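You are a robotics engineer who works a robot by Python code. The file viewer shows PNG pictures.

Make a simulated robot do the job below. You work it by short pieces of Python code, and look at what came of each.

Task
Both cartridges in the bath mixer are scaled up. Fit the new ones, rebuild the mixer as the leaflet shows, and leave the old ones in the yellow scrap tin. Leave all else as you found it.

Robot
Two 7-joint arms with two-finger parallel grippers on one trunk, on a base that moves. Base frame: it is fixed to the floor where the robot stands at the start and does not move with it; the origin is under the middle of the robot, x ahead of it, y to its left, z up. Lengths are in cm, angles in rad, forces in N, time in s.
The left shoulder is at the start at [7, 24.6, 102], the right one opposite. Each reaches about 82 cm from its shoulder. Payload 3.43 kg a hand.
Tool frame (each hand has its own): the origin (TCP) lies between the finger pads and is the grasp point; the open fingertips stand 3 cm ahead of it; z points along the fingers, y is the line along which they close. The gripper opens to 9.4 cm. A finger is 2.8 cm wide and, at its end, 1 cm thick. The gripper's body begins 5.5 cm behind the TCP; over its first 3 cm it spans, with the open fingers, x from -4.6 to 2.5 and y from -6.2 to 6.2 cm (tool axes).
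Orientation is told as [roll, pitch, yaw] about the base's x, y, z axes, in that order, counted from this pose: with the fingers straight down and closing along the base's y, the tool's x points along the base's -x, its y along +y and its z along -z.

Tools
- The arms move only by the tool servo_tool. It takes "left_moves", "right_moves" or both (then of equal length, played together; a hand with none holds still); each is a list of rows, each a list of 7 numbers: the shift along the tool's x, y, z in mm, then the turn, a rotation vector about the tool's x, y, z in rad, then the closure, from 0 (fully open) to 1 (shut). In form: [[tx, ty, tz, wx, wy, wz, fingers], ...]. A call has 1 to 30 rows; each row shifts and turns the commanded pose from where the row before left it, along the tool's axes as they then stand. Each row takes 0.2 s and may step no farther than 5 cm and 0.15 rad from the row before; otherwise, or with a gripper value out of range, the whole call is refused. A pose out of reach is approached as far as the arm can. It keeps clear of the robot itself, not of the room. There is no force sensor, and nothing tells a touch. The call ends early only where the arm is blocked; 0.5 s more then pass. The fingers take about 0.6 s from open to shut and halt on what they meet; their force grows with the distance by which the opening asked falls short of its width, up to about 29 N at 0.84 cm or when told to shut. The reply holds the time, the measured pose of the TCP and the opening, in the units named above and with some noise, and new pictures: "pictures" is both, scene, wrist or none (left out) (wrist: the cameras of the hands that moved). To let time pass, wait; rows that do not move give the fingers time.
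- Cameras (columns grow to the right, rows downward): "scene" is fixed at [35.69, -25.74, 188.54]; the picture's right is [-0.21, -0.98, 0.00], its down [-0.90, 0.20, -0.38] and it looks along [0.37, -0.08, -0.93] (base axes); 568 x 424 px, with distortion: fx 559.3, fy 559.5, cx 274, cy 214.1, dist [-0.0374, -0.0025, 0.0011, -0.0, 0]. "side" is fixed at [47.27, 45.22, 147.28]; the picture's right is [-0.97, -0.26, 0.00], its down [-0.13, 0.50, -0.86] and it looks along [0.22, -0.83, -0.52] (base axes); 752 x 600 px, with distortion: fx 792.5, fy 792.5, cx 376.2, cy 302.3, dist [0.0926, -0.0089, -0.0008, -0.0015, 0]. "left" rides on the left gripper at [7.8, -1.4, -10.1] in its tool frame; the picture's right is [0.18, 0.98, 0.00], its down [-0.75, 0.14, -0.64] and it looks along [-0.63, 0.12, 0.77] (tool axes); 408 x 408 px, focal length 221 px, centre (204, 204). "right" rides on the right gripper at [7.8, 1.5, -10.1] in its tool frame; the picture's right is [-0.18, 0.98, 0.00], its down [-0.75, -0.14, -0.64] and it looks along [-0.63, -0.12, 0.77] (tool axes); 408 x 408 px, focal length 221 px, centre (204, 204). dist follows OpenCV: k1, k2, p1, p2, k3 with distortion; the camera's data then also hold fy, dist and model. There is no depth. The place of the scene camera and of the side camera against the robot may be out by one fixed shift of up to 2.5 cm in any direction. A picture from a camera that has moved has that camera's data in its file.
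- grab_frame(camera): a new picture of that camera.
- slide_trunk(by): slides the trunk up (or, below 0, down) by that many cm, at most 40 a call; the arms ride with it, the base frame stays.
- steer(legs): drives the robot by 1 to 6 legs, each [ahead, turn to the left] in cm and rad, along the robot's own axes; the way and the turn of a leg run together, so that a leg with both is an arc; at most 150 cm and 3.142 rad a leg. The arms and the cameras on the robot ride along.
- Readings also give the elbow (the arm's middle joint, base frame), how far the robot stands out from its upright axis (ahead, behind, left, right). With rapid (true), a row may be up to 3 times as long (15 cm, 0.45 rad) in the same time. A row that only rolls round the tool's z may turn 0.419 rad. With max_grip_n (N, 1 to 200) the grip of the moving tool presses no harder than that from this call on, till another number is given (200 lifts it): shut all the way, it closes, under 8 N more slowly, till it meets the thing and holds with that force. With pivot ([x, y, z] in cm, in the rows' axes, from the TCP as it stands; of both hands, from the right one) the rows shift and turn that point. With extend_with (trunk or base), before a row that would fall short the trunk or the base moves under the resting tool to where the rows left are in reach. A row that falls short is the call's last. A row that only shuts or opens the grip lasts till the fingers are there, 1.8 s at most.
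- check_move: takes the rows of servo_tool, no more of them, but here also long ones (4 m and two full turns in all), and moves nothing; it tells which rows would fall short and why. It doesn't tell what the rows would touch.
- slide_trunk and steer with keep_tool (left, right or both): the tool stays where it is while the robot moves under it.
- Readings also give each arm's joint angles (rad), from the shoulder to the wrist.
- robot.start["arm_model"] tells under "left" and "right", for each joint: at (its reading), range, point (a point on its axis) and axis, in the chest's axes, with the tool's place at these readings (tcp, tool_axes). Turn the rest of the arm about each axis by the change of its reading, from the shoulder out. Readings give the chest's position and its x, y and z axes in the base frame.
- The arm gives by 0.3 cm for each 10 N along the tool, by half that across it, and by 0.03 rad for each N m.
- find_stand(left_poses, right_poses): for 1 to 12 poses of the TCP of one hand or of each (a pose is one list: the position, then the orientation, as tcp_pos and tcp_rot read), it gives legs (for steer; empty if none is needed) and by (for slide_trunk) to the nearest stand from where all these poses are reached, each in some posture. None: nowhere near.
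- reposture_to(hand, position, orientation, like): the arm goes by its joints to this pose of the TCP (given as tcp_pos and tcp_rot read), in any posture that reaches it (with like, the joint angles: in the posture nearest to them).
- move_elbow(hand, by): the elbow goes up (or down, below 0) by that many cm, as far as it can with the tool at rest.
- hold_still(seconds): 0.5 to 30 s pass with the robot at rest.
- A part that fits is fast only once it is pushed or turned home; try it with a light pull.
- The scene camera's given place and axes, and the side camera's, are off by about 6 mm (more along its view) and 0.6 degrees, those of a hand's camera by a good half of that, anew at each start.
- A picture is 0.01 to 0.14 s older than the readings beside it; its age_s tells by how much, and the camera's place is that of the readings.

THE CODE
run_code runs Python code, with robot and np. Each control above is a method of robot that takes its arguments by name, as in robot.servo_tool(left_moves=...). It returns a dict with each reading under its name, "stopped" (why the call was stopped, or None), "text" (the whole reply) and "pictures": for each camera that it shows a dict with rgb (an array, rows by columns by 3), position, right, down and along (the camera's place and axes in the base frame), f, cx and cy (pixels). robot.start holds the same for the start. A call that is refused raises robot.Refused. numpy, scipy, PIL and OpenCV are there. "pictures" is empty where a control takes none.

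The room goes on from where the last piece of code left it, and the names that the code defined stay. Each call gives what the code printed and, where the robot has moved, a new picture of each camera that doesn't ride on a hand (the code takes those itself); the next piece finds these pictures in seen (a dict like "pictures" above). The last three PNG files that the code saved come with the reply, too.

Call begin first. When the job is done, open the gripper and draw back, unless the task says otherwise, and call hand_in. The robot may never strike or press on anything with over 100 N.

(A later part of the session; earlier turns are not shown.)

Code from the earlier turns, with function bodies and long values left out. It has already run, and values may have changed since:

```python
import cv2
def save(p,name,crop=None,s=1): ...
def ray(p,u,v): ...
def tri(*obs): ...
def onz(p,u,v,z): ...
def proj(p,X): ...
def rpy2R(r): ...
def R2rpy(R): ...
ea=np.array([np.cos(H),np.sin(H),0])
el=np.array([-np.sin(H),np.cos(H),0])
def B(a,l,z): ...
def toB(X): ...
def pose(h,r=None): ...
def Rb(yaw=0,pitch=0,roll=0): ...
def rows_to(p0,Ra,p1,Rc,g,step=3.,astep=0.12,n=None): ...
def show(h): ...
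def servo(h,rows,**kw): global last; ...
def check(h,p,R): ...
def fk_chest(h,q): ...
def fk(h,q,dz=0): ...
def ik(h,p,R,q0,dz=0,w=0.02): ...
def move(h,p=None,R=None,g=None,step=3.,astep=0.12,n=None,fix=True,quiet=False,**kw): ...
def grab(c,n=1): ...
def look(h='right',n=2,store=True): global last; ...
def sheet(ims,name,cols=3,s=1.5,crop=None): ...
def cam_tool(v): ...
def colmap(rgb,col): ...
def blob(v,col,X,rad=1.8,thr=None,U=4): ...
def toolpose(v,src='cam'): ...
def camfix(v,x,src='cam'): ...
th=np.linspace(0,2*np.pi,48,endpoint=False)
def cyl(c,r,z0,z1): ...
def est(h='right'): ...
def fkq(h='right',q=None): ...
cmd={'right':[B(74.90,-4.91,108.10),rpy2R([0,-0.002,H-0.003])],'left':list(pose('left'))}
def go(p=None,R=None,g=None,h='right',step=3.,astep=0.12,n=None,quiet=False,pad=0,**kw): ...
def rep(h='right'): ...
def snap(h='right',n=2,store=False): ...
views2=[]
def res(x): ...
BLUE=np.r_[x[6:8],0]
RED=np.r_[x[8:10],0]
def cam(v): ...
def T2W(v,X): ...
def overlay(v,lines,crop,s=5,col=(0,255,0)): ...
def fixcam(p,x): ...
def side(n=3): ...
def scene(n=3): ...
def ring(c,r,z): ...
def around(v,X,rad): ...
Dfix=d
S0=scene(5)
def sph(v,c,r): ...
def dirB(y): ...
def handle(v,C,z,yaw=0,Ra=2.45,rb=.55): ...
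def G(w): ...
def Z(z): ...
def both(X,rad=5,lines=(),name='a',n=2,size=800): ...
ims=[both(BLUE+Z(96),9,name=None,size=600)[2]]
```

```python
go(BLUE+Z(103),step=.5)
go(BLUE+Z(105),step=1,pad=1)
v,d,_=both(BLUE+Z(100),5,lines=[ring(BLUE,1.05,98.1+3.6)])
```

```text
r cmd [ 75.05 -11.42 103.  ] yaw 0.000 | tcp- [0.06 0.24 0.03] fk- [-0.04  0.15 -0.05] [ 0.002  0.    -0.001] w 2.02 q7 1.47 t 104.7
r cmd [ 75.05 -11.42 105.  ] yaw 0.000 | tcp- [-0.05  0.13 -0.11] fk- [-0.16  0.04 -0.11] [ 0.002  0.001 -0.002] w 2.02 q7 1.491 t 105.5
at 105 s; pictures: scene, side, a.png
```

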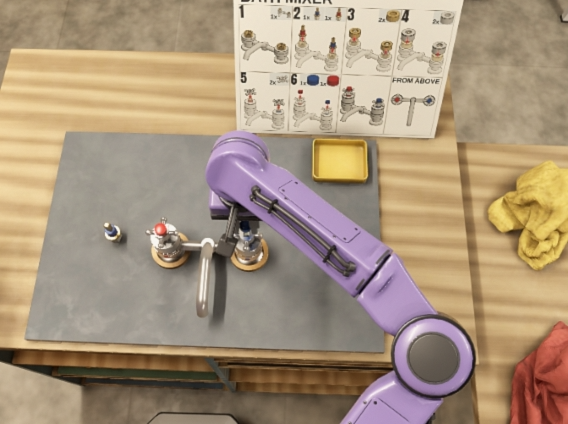

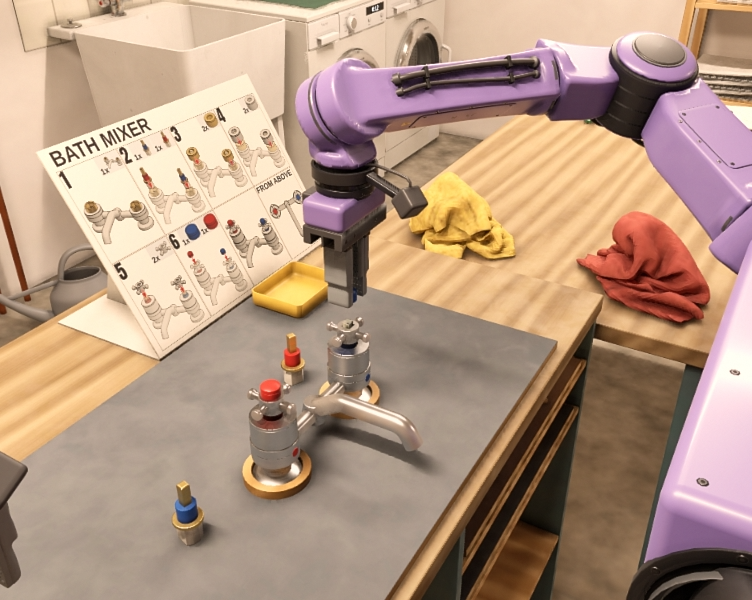

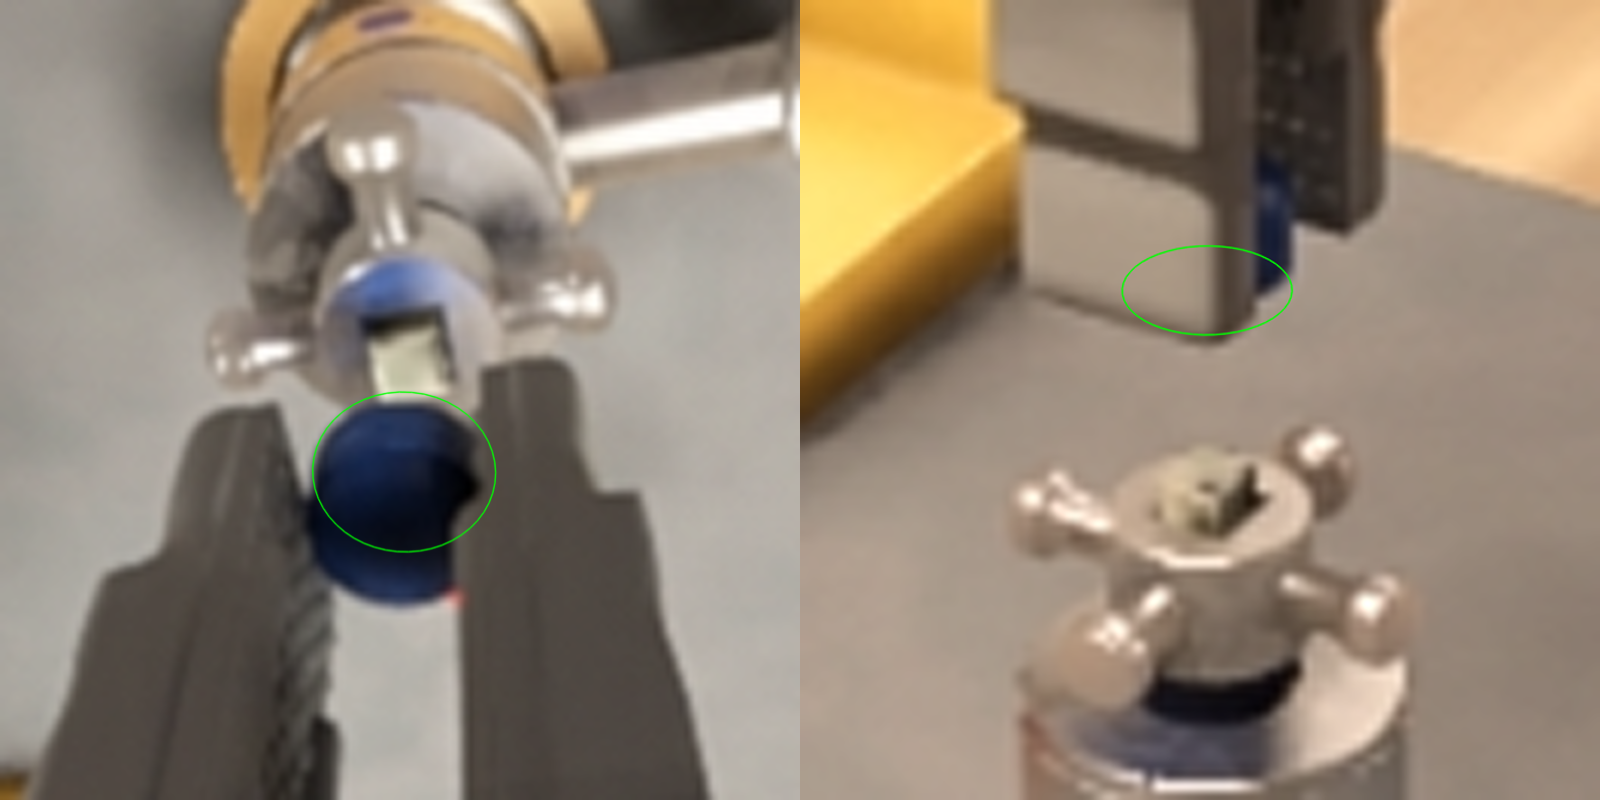

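```python
PK={}
PK['bcap']=B(82,-24,0)
go(PK['bcap']+Z(105));go(PK['bcap']+Z(92),pad=1)
def patch_shift(v0,v1,box):
    a=cv2.cvtColor(v0['rgb'],cv2.COLOR_RGB2GRAY).astype(np.float32)[box[1]:box[3],box[0]:box[2]]
    b=cv2.cvtColor(v1['rgb'],cv2.COLOR_RGB2GRAY).astype(np.float32)[box[1]:box[3],box[0]:box[2]]
    W=np.eye(2,3,dtype=np.float32)
    try: cc,W=cv2.findTransformECC(a,b,W,cv2.MOTION_TRANSLATION,(3,100,1e-5),None,3)
    except Exception as e: return np.array([np.nan,np.nan])
    return W[:,2].round(2)
vs=[]
for z in(91.0,90.8,90.6,90.45):
    go(PK['bcap']+Z(z),pad=2);vs.append(cam(snap()))
v,d,_=both(PK['bcap']+Z(88),5)
save(v,'b',None,2)
```

```text
r cmd [ 82. -24. 105.] yaw 0.000 | tcp- [-0.01 -0.08  0.13] fk- [-0.06 -0.07  0.07] [ 0.002 -0.001 -0.   ] w 2.02 q7 1.157 t 107.0
r cmd [ 82. -24.  92.] yaw 0.000 | tcp- [-0.13  0.07 -0.11] fk- [-0.12  0.05  0.09] [ 0.002  0.    -0.002] w 2.02 q7 1.044 t 108.5
r cmd [ 82. -24.  91.] yaw 0.000 | tcp- [-0.07  0.22 -0.15] fk- [-0.11  0.11  0.15] [0.002 0.001 0.001] w 2.02 q7 1.031 t 109.2
r cmd [ 82.  -24.   90.8] yaw 0.000 | tcp- [-0.01  0.13 -0.12] fk- [-0.1   0.09  0.13] [ 0.001 -0.    -0.001] w 2.02 q7 1.03 t 109.9
r cmd [ 82.  -24.   90.6] yaw 0.000 | tcp- [-0.08  0.13 -0.04] fk- [-0.08  0.01  0.17] [ 0.001  0.    -0.001] w 2.02 q7 1.026 t 110.6
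r cmd [ 82.   -24.    90.45] yaw 0.000 | tcp- [-0.05  0.12 -0.08] fk- [-0.14  0.01  0.16] [ 0.002 -0.    -0.001] w 2.02 q7 1.025 t 111.7
at 112 s; pictures: scene, side, a.png, b.png
```

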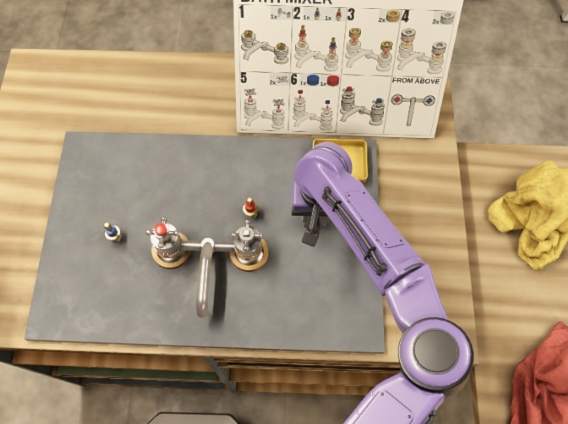

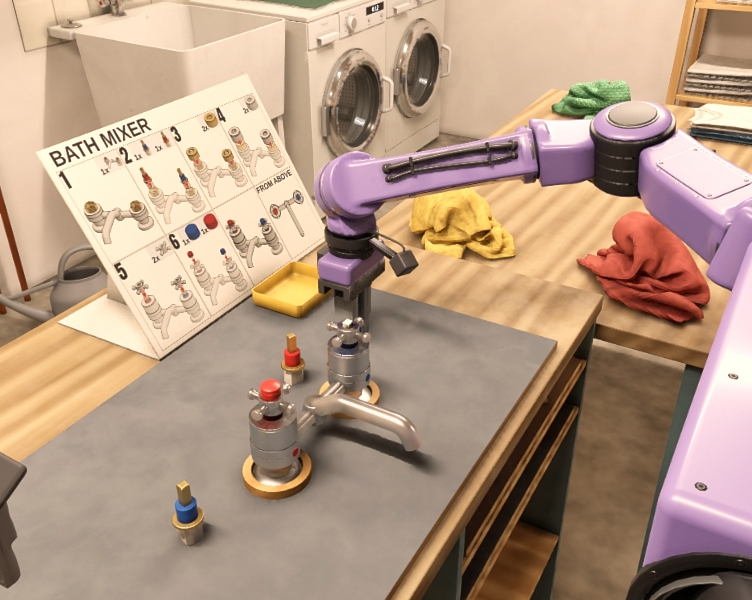

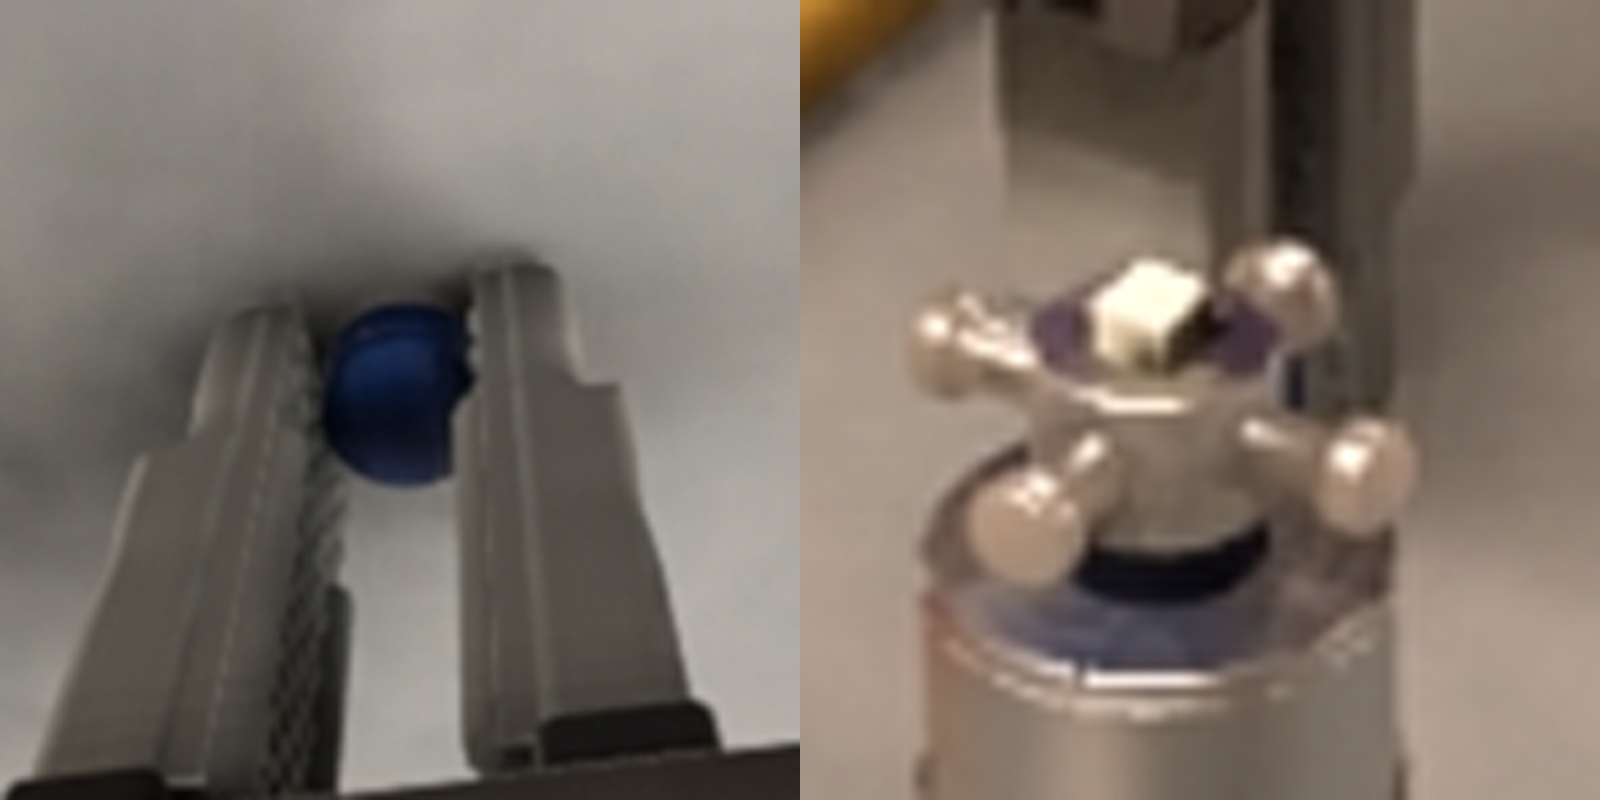

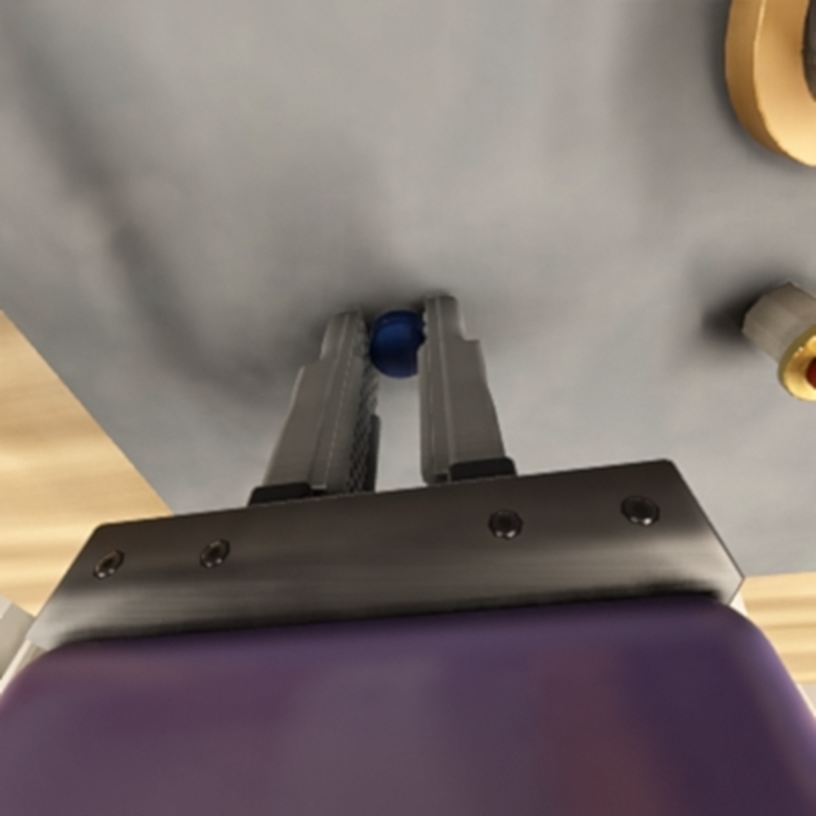

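```python
def res_z():
    p=cmd['right'][0];return (pose('right')[0][2]-p[2]),(fkq()[0][2]-p[2])
b=res_z()
for z in(90.3,90.15,90.0,89.85):
    go(PK['bcap']+Z(z),pad=2);vs.append(cam(snap()))
    print(patch_shift(vs[-2],vs[-1],(350,20,405,100)))
    c=res_z()
    if (c[0]-b[0]+c[1]-b[1])/2>0.14: break
v,d,_=both(PK['bcap']+Z(88),5)
```

```text
r cmd [ 82.  -24.   90.3] yaw 0.000 | tcp- [-0.04  0.12  0.07] fk- [-0.05  0.03  0.34] [ 0.003 -0.002 -0.003] w 2.02 q7 1.025 t 112.4
[ 0.1  -0.18]
at 112 s; pictures: scene, side, a.png
```

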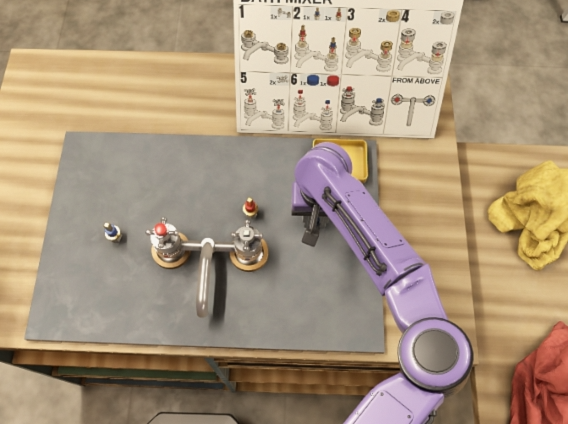

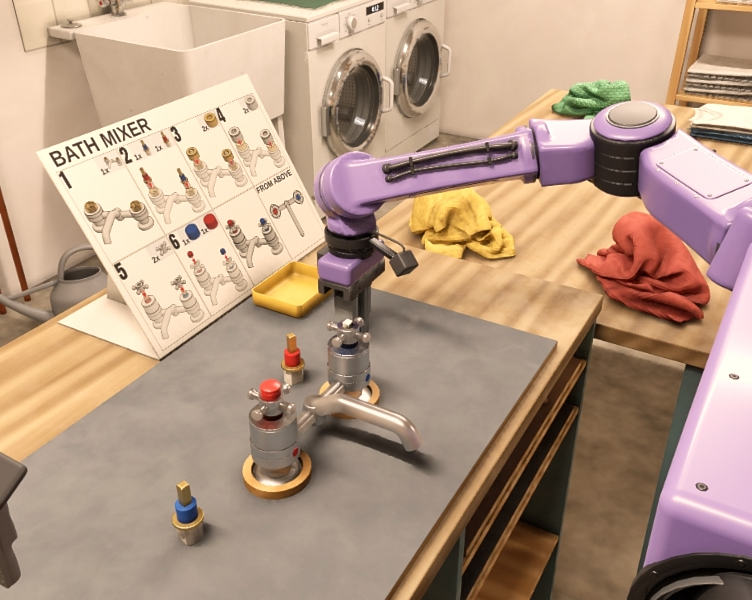

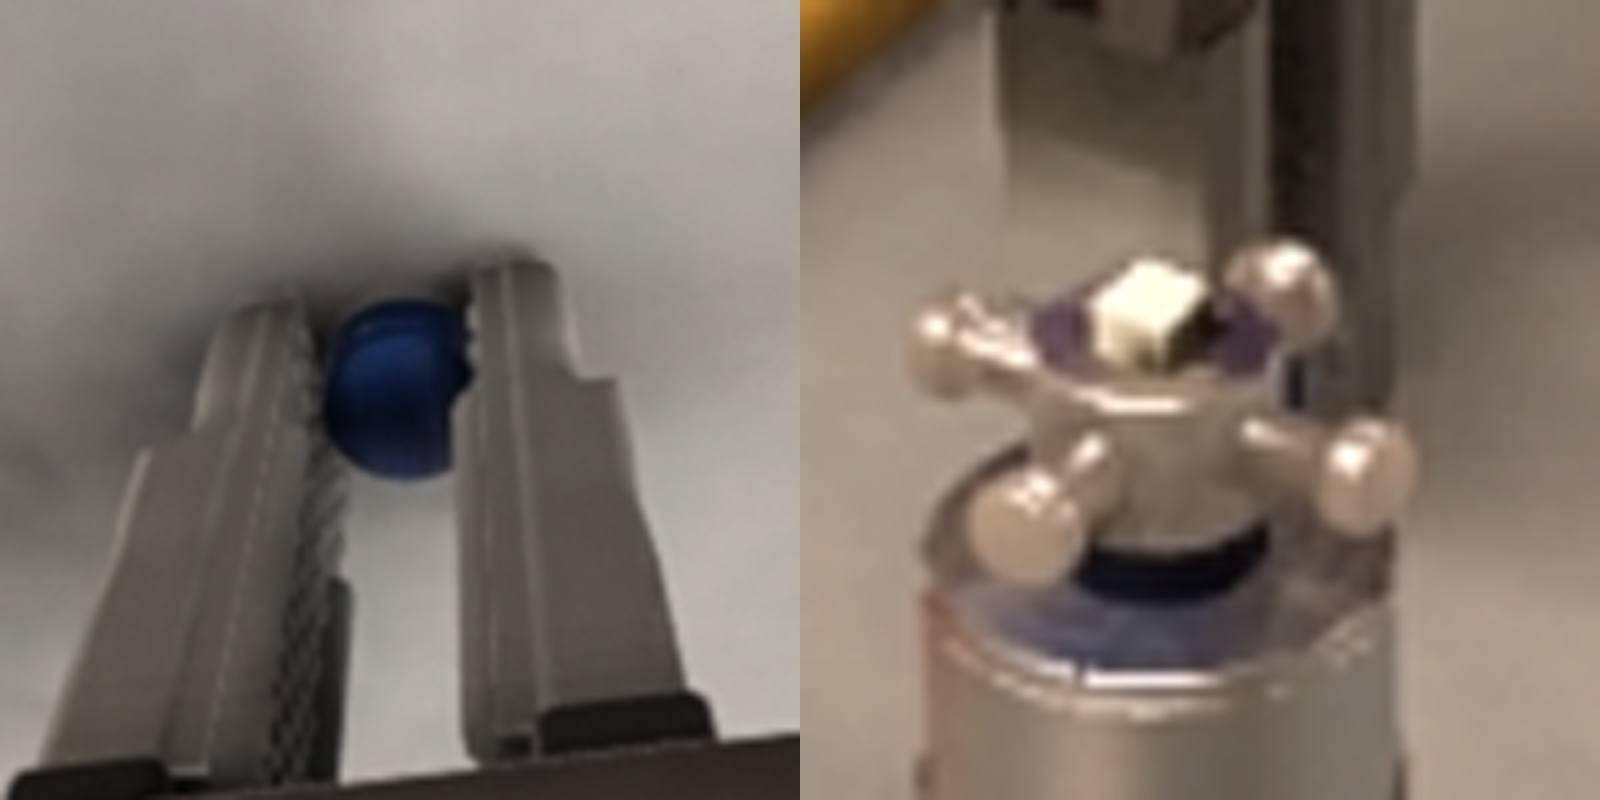

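```python
print([patch_shift(vs[i],vs[i+1],(350,20,405,100)) for i in range(len(vs)-1)])
MAT=87.3
def release(w0,w1,n=2):
    go(g=G(w0+0.5),pad=1,quiet=True);go(g=G(w1),pad=1)
go(PK['bcap']+Z(90.42),quiet=True)
release(2.1,4)
vb=cam(snap())
go(PK['bcap']+Z(93),step=1,quiet=True);go(PK['bcap']+Z(105))
go(RED+Z(105));go(RED+Z(101.4),step=1,pad=2)
go(g=1,pad=2)
for dz in(0.2,0.4,0.7):
    go(RED+Z(101.4+dz),pad=2)
go(RED+Z(103),step=.5);go(RED+Z(105),step=1,pad=1)
v,d,_=both(RED+Z(100),5)
save(overlay(vb,[ring(PK['bcap'],1.05,MAT),ring(PK['bcap'],1.05,MAT+1.2)],around(vb,PK['bcap']+Z(88),4),6),'b')
```

```text
[array([2.95, 1.37], dtype=float32), array([ 4.34, -0.25], dtype=float32), array([1.88, 1.95], dtype=float32), array([ 0.1 , -0.18], dtype=float32)]
r cmd [ 82.   -24.    90.42] yaw 0.000 | tcp- [-0.01  0.13 -0.08] fk- [-0.12  0.04  0.15] [ 0.002  0.002 -0.002] w 4.02 q7 1.025 t 114.4
r cmd [ 82. -24. 105.] yaw 0.000 | tcp- [-0.19  0.04  0.01] fk- [-0.24  0.09  0.05] [-0.     0.002 -0.001] w 4.02 q7 1.159 t 116.9
r cmd [ 75.11   3.58 105.  ] yaw 0.000 | tcp- [-0.16  0.16 -0.01] fk- [-0.14  0.2   0.29] [ 0.     0.002 -0.002] w 4.02 q7 1.618 t 119.4
r cmd [ 75.11   3.58 101.4 ] yaw 0.000 | tcp- [-0.08  0.18  0.  ] fk- [-0.09  0.11 -0.08] [ 0.001  0.002 -0.002] w 4.02 q7 1.609 t 120.7
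r cmd [ 75.11   3.58 101.4 ] yaw 0.000 | tcp- [-0.02  0.13  0.03] fk- [-0.06  0.12  0.01] [-0.004  0.001  0.002] w 2.01 q7 1.607 t 122.0
r cmd [ 75.11   3.58 101.6 ] yaw 0.000 | tcp- [ 0.01  0.07 -0.04] fk- [-0.05  0.13 -0.16] [-0.001  0.003 -0.001] w 2.01 q7 1.607 t 122.7
r cmd [ 75.11   3.58 101.8 ] yaw 0.000 | tcp- [-0.08  0.14 -0.  ] fk- [-0.01 -0.03 -0.01] [-0.001  0.002 -0.003] w 2.01 q7 1.607 t 123.4
r cmd [ 75.11   3.58 102.1 ] yaw 0.000 | tcp- [-0.05  0.12  0.09] fk- [-0.11  0.1  -0.07] [-0.002  0.002 -0.001] w 2.01 q7 1.609 t 124.1
r cmd [ 75.11   3.58 103.  ] yaw 0.000 | tcp- [-0.02  0.08  0.04] fk- [ 0.03  0.03 -0.02] [-0.001  0.002 -0.002] w 2.01 q7 1.62 t 125.0
r cmd [ 75.11   3.58 105.  ] yaw 0.000 | tcp- [ 0.09  0.17 -0.03] fk- [-0.04  0.07 -0.04] [-0.002  0.001  0.   ] w 2.01 q7 1.621 t 125.8
at 126 s; pictures: scene, side, a.png, b.png
```

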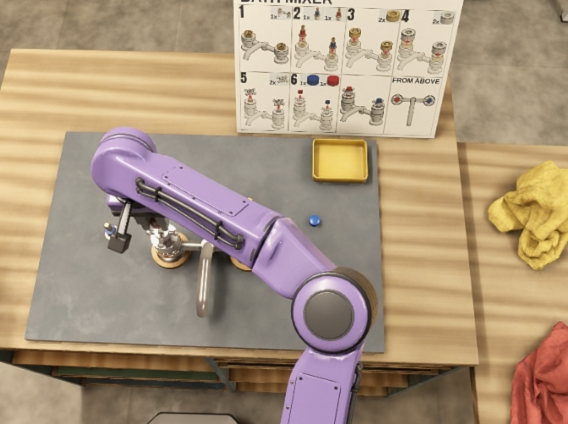

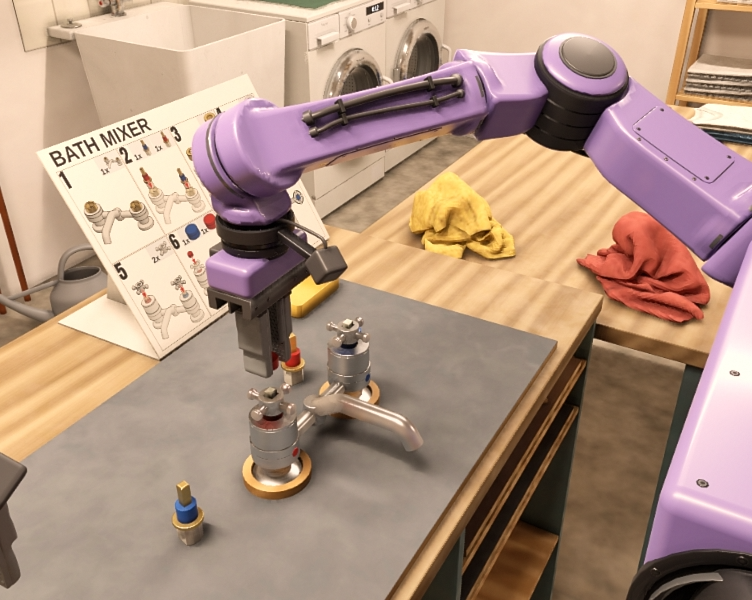

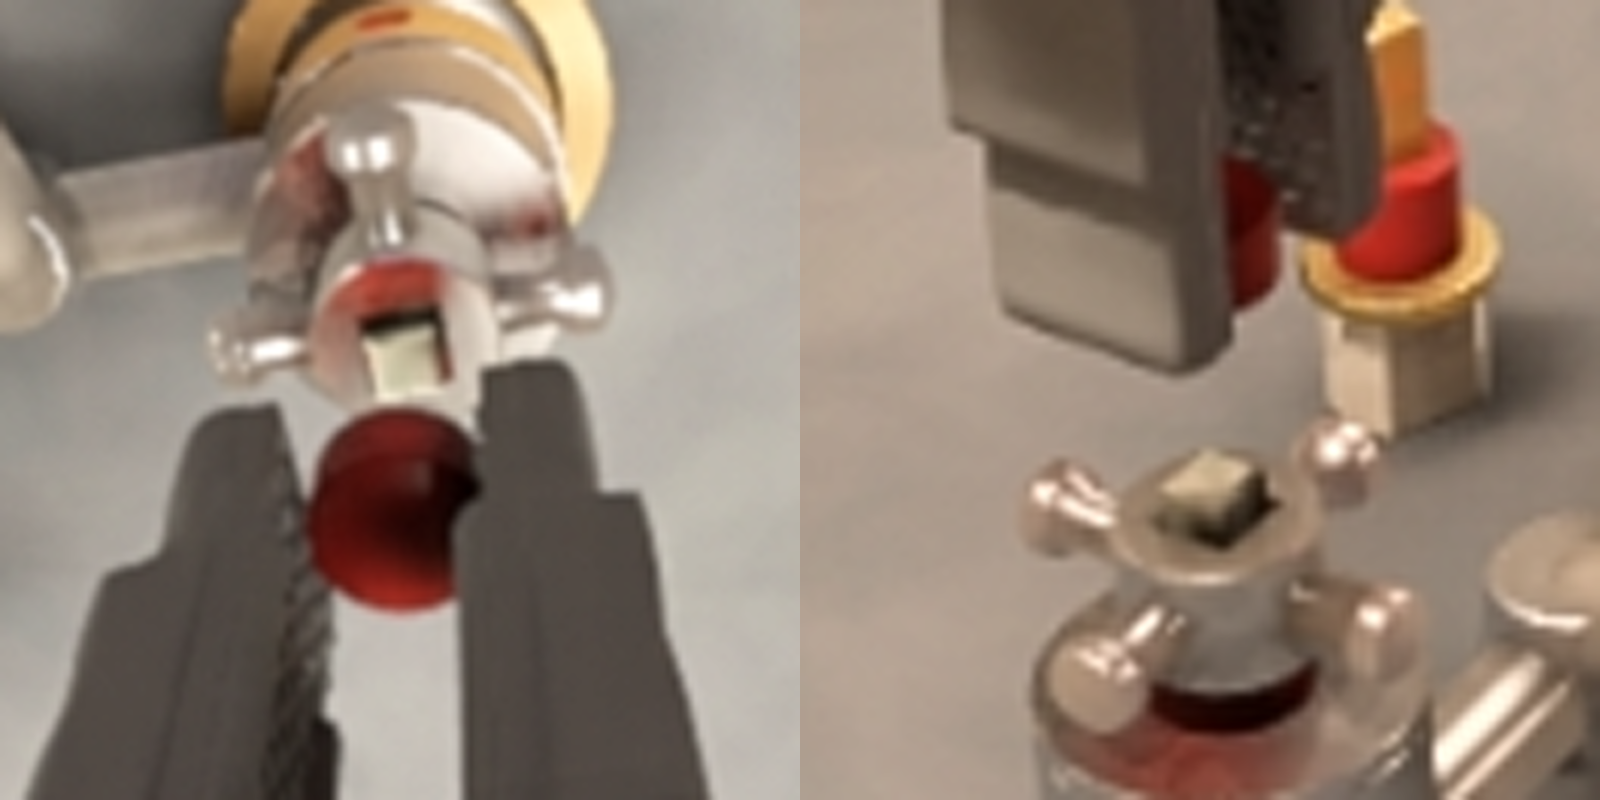

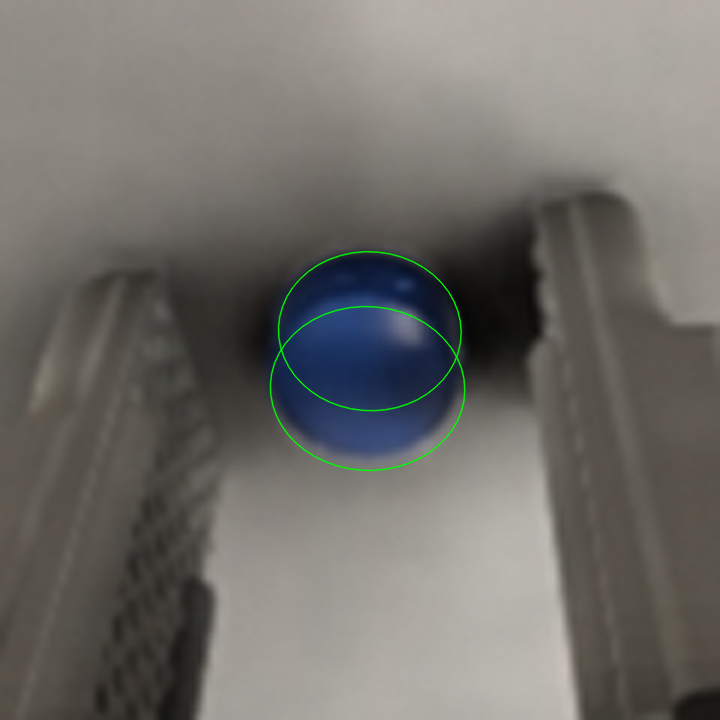

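```python
PK['rcap']=B(63,7,0)
go(PK['rcap']+Z(105));go(PK['rcap']+Z(92),pad=1)
for z in(90.8,90.55,90.4): go(PK['rcap']+Z(z),pad=2)
release(2.1,4)
vb=cam(snap())
go(PK['rcap']+Z(93),step=1,quiet=True);go(PK['rcap']+Z(105))
go(BLUE+Z(105),Rb(-np.pi/4),g=G(6.5));go(BLUE+Z(99.75),step=1,pad=2)
v,d,_=both(BLUE+Z(97),6)
save(overlay(vb,[ring(PK['rcap'],1.05,MAT),ring(PK['rcap'],1.05,MAT+1.2)],around(vb,PK['rcap']+Z(88),4),6),'b')
```

```text
r cmd [ 63.   7. 105.] yaw 0.000 | tcp- [-0.05  0.13  0.13] fk- [-0.08  0.    0.1 ] [-0.001  0.003 -0.002] w 2.01 q7 1.894 t 127.4
r cmd [63.  7. 92.] yaw 0.000 | tcp- [-0.01  0.02  0.13] fk- [ 0.07 -0.02  0.14] [-0.     0.001 -0.002] w 2.01 q7 1.883 t 128.9
r cmd [63.   7.  90.8] yaw 0.000 | tcp- [ 0.08 -0.04  0.21] fk- [ 0.04 -0.    0.09] [-0.002  0.003 -0.001] w 2.01 q7 1.89 t 129.6
r cmd [63.    7.   90.55] yaw 0.000 | tcp- [0.09 0.03 0.13] fk- [ 0.02 -0.01  0.13] [-0.002  0.002  0.001] w 2.01 q7 1.888 t 130.3
r cmd [63.   7.  90.4] yaw 0.000 | tcp- [-0.02  0.09  0.08] fk- [-0.    0.06  0.14] [ 0.     0.002 -0.001] w 2.01 q7 1.89 t 131.1
r cmd [63.   7.  90.4] yaw 0.000 | tcp- [0.06 0.12 0.16] fk- [0.02 0.09 0.2 ] [-0.001  0.002 -0.   ] w 4.01 q7 1.888 t 132.4
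r cmd [ 63.   7. 105.] yaw 0.000 | tcp- [ 0.06 -0.12  0.16] fk- [ 0.08 -0.2   0.22] [ 0.     0.004 -0.002] w 4.01 q7 1.881 t 134.8
r cmd [ 75.05 -11.42 105.  ] yaw -0.785 | tcp- [-0.02  0.14  0.17] fk- [0.   0.01 0.08] [-0.002  0.001 -0.002] w 6.49 q7 2.147 t 136.9
r cmd [ 75.05 -11.42  99.75] yaw -0.785 | tcp- [-0.02  0.22  0.1 ] fk- [0.06 0.09 0.11] [-0.001  0.    -0.   ] w 6.49 q7 2.122 t 138.5
at 139 s; pictures: scene, side, a.png, b.png
```

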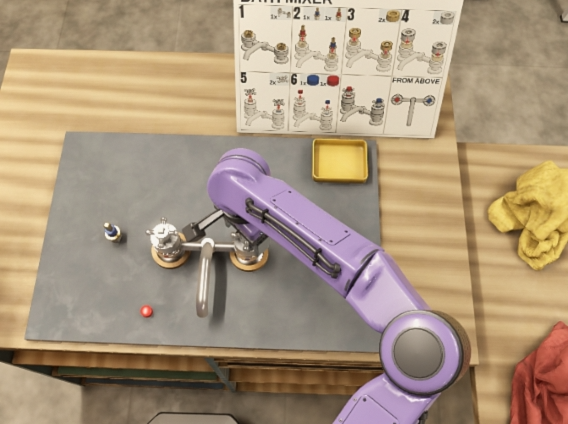

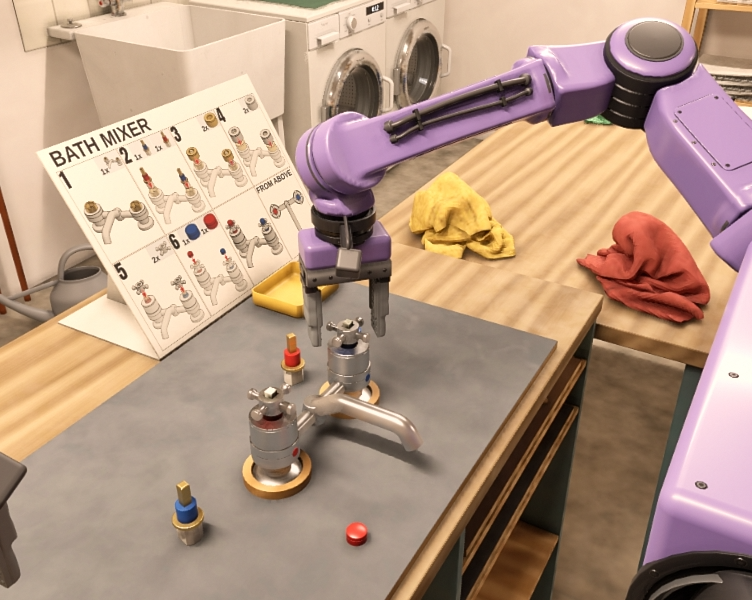

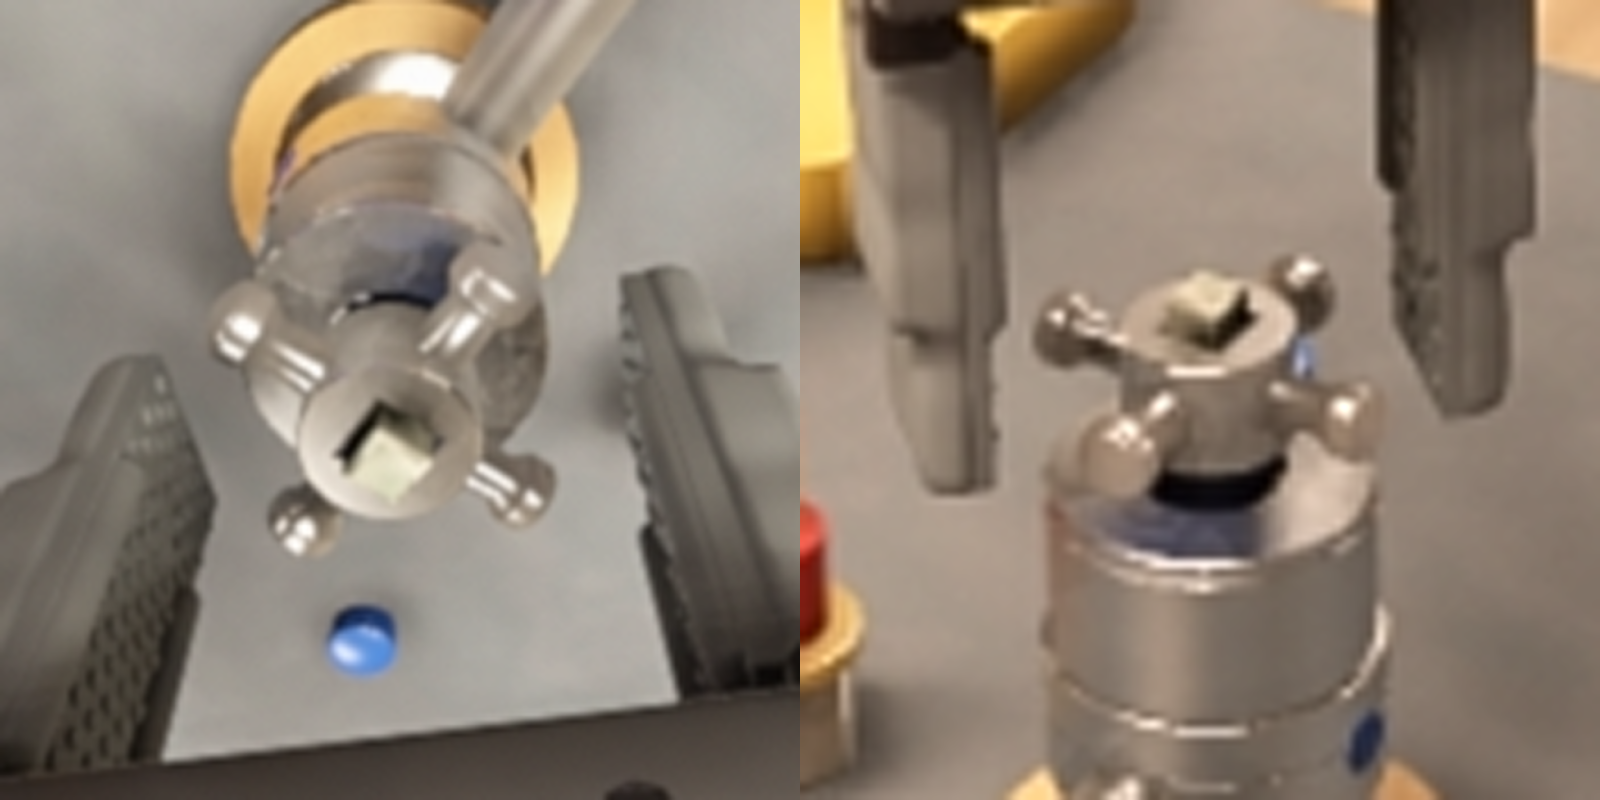

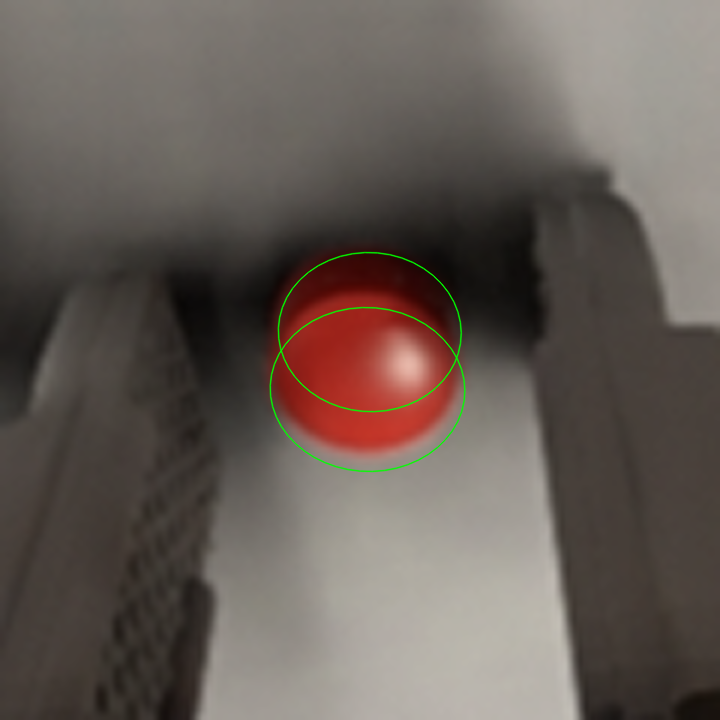

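```python
go(BLUE+Z(99.65),pad=1)
go(g=1,pad=2)
ims=[both(BLUE+Z(96.5),6,name=None,size=700)[2]]
for dz in(0.2,0.4,0.7):
    go(BLUE+Z(99.65+dz),pad=2)
ims.append(both(BLUE+Z(96.5),6,name=None,size=700)[2])
save(np.vstack(ims),'a')
```

```text
r cmd [ 75.05 -11.42  99.65] yaw -0.785 | tcp- [-0.01  0.05 -0.02] fk- [-0.07  0.11  0.06] [-0.003  0.001  0.002] w 6.49 q7 2.122 t 139.1
r cmd [ 75.05 -11.42  99.65] yaw -0.785 | tcp- [-0.02  0.01 -0.04] fk- [-0.04  0.07  0.02] [-0.003  0.002  0.   ] w 4.27 q7 2.122 t 140.6
r cmd [ 75.05 -11.42  99.85] yaw -0.785 | tcp- [ 0.04  0.13 -0.11] fk- [-0.01  0.05  0.02] [-0.004  0.005 -0.   ] w 4.27 q7 2.121 t 141.3
r cmd [ 75.05 -11.42 100.05] yaw -0.785 | tcp- [ 0.09  0.09 -0.01] fk- [-0.03  0.02  0.13] [-0.002  0.003 -0.001] w 4.27 q7 2.122 t 142.0
r cmd [ 75.05 -11.42 100.35] yaw -0.785 | tcp- [ 0.02  0.02 -0.06] fk- [-0.06  0.05 -0.02] [-0.003  0.002  0.   ] w 4.27 q7 2.14 t 142.7
at 143 s; pictures: scene, side, a.png
```

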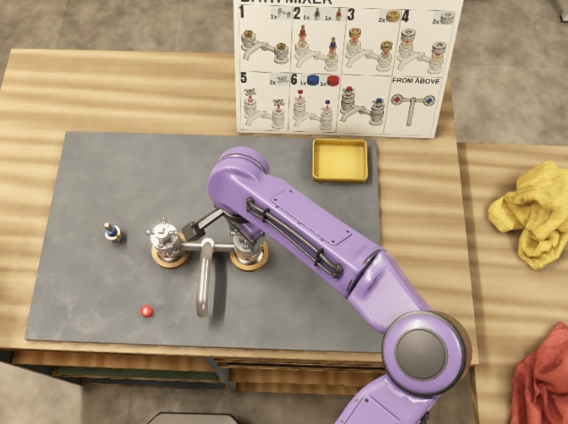

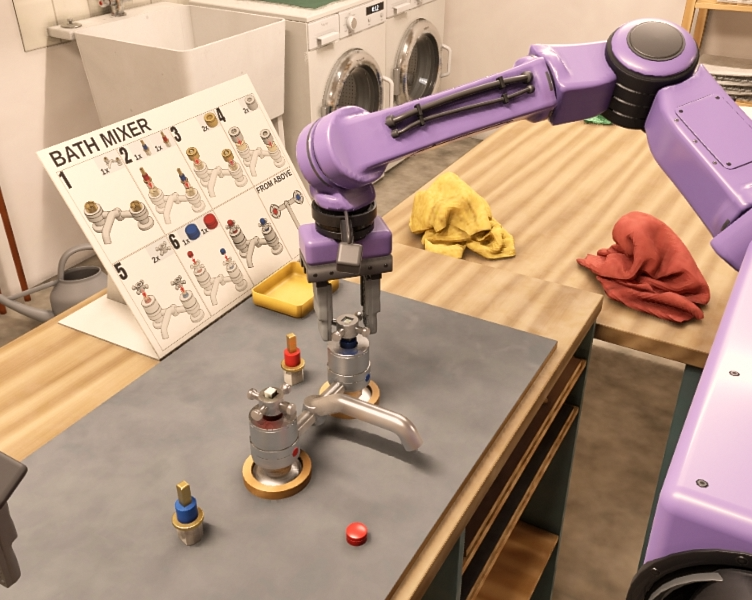

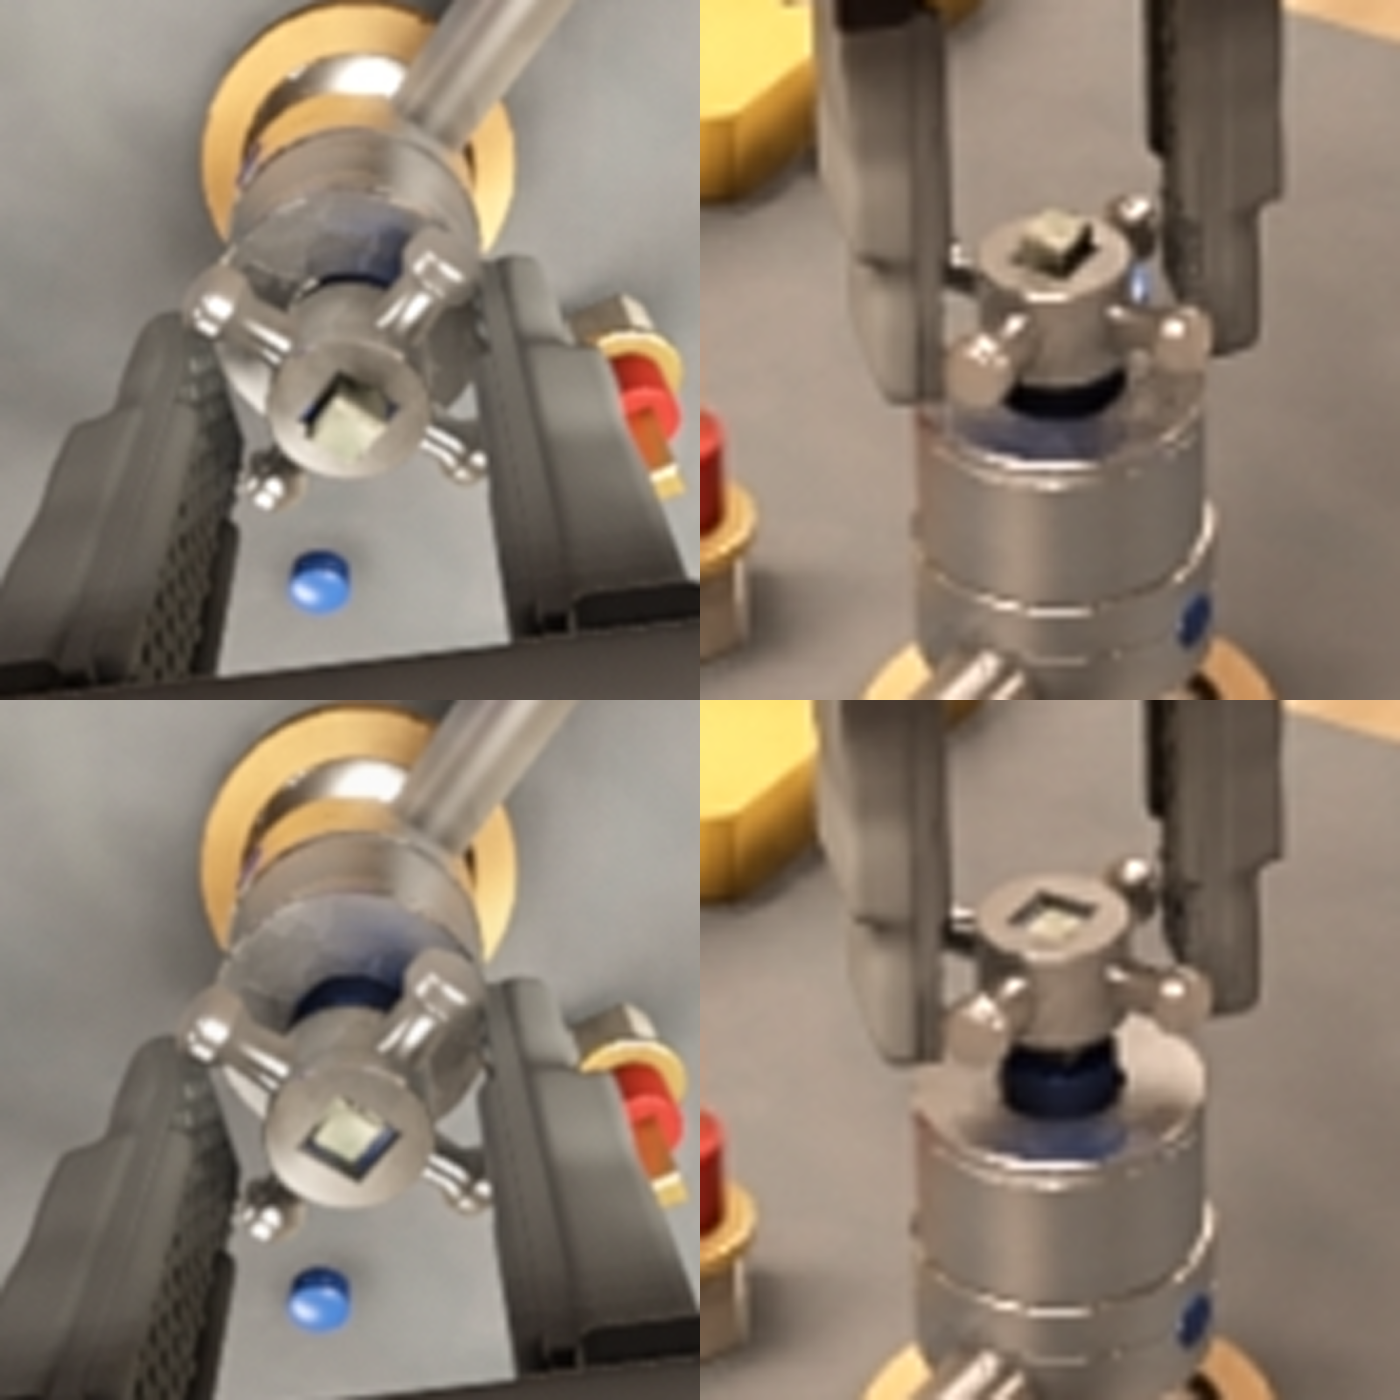

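```python
def rz():
    a,b=res_z();return (a+b)/2
def setdown(P,z0,zmin,dz=0.15,thr=0.13):
    go(P+Z(z0+1.2),quiet=True,pad=1)
    rs=[]
    for z in(z0+.6,z0+.3):
        go(P+Z(z),pad=2,quiet=True);rs.append(rz())
    z=z0
    while z>=zmin:
        go(P+Z(z),pad=2,quiet=True);r=rz();rs.append(r)
        if r-np.mean(rs[:-1][-3:])>thr: break
        z-=dz
    zc=cmd['right'][0][2]+(rs[-1]-np.mean(rs[:2]))
    print('setdown',np.round(rs,2),'cmd z',round(cmd['right'][0][2],2),'contact ~',round(zc,2))
    return zc
go(BLUE+Z(102.5),step=.5);go(BLUE+Z(105),step=1,pad=1)
REF={}
REF['bhandle_hold']=cam(snap())
PK['bhandle']=B(74,-26,0)
go(PK['bhandle']+Z(105))
zc=setdown(PK['bhandle'],90.7,90.1)
v,d,_=both(PK['bhandle']+Z(88),6)
```

```text
r cmd [ 75.05 -11.42 102.5 ] yaw -0.785 | tcp- [0.02 0.02 0.04] fk- [-0.01  0.03  0.09] [-0.003  0.001  0.001] w 4.27 q7 2.14 t 144.2
r cmd [ 75.05 -11.42 105.  ] yaw -0.785 | tcp- [-0.08 -0.02 -0.05] fk- [-0.01 -0.05  0.13] [-0.002  0.    -0.   ] w 4.27 q7 2.142 t 145.3
r cmd [ 74. -26. 105.] yaw -0.785 | tcp- [-0.01  0.1   0.09] fk- [-0.16  0.06  0.13] [ 0.002 -0.001  0.   ] w 4.26 q7 1.979 t 146.8
setdown [0.01 0.   0.04 0.06 0.1  0.16] cmd z 90.25 contact ~ 90.4
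at 153 s; pictures: scene, side, a.png
```

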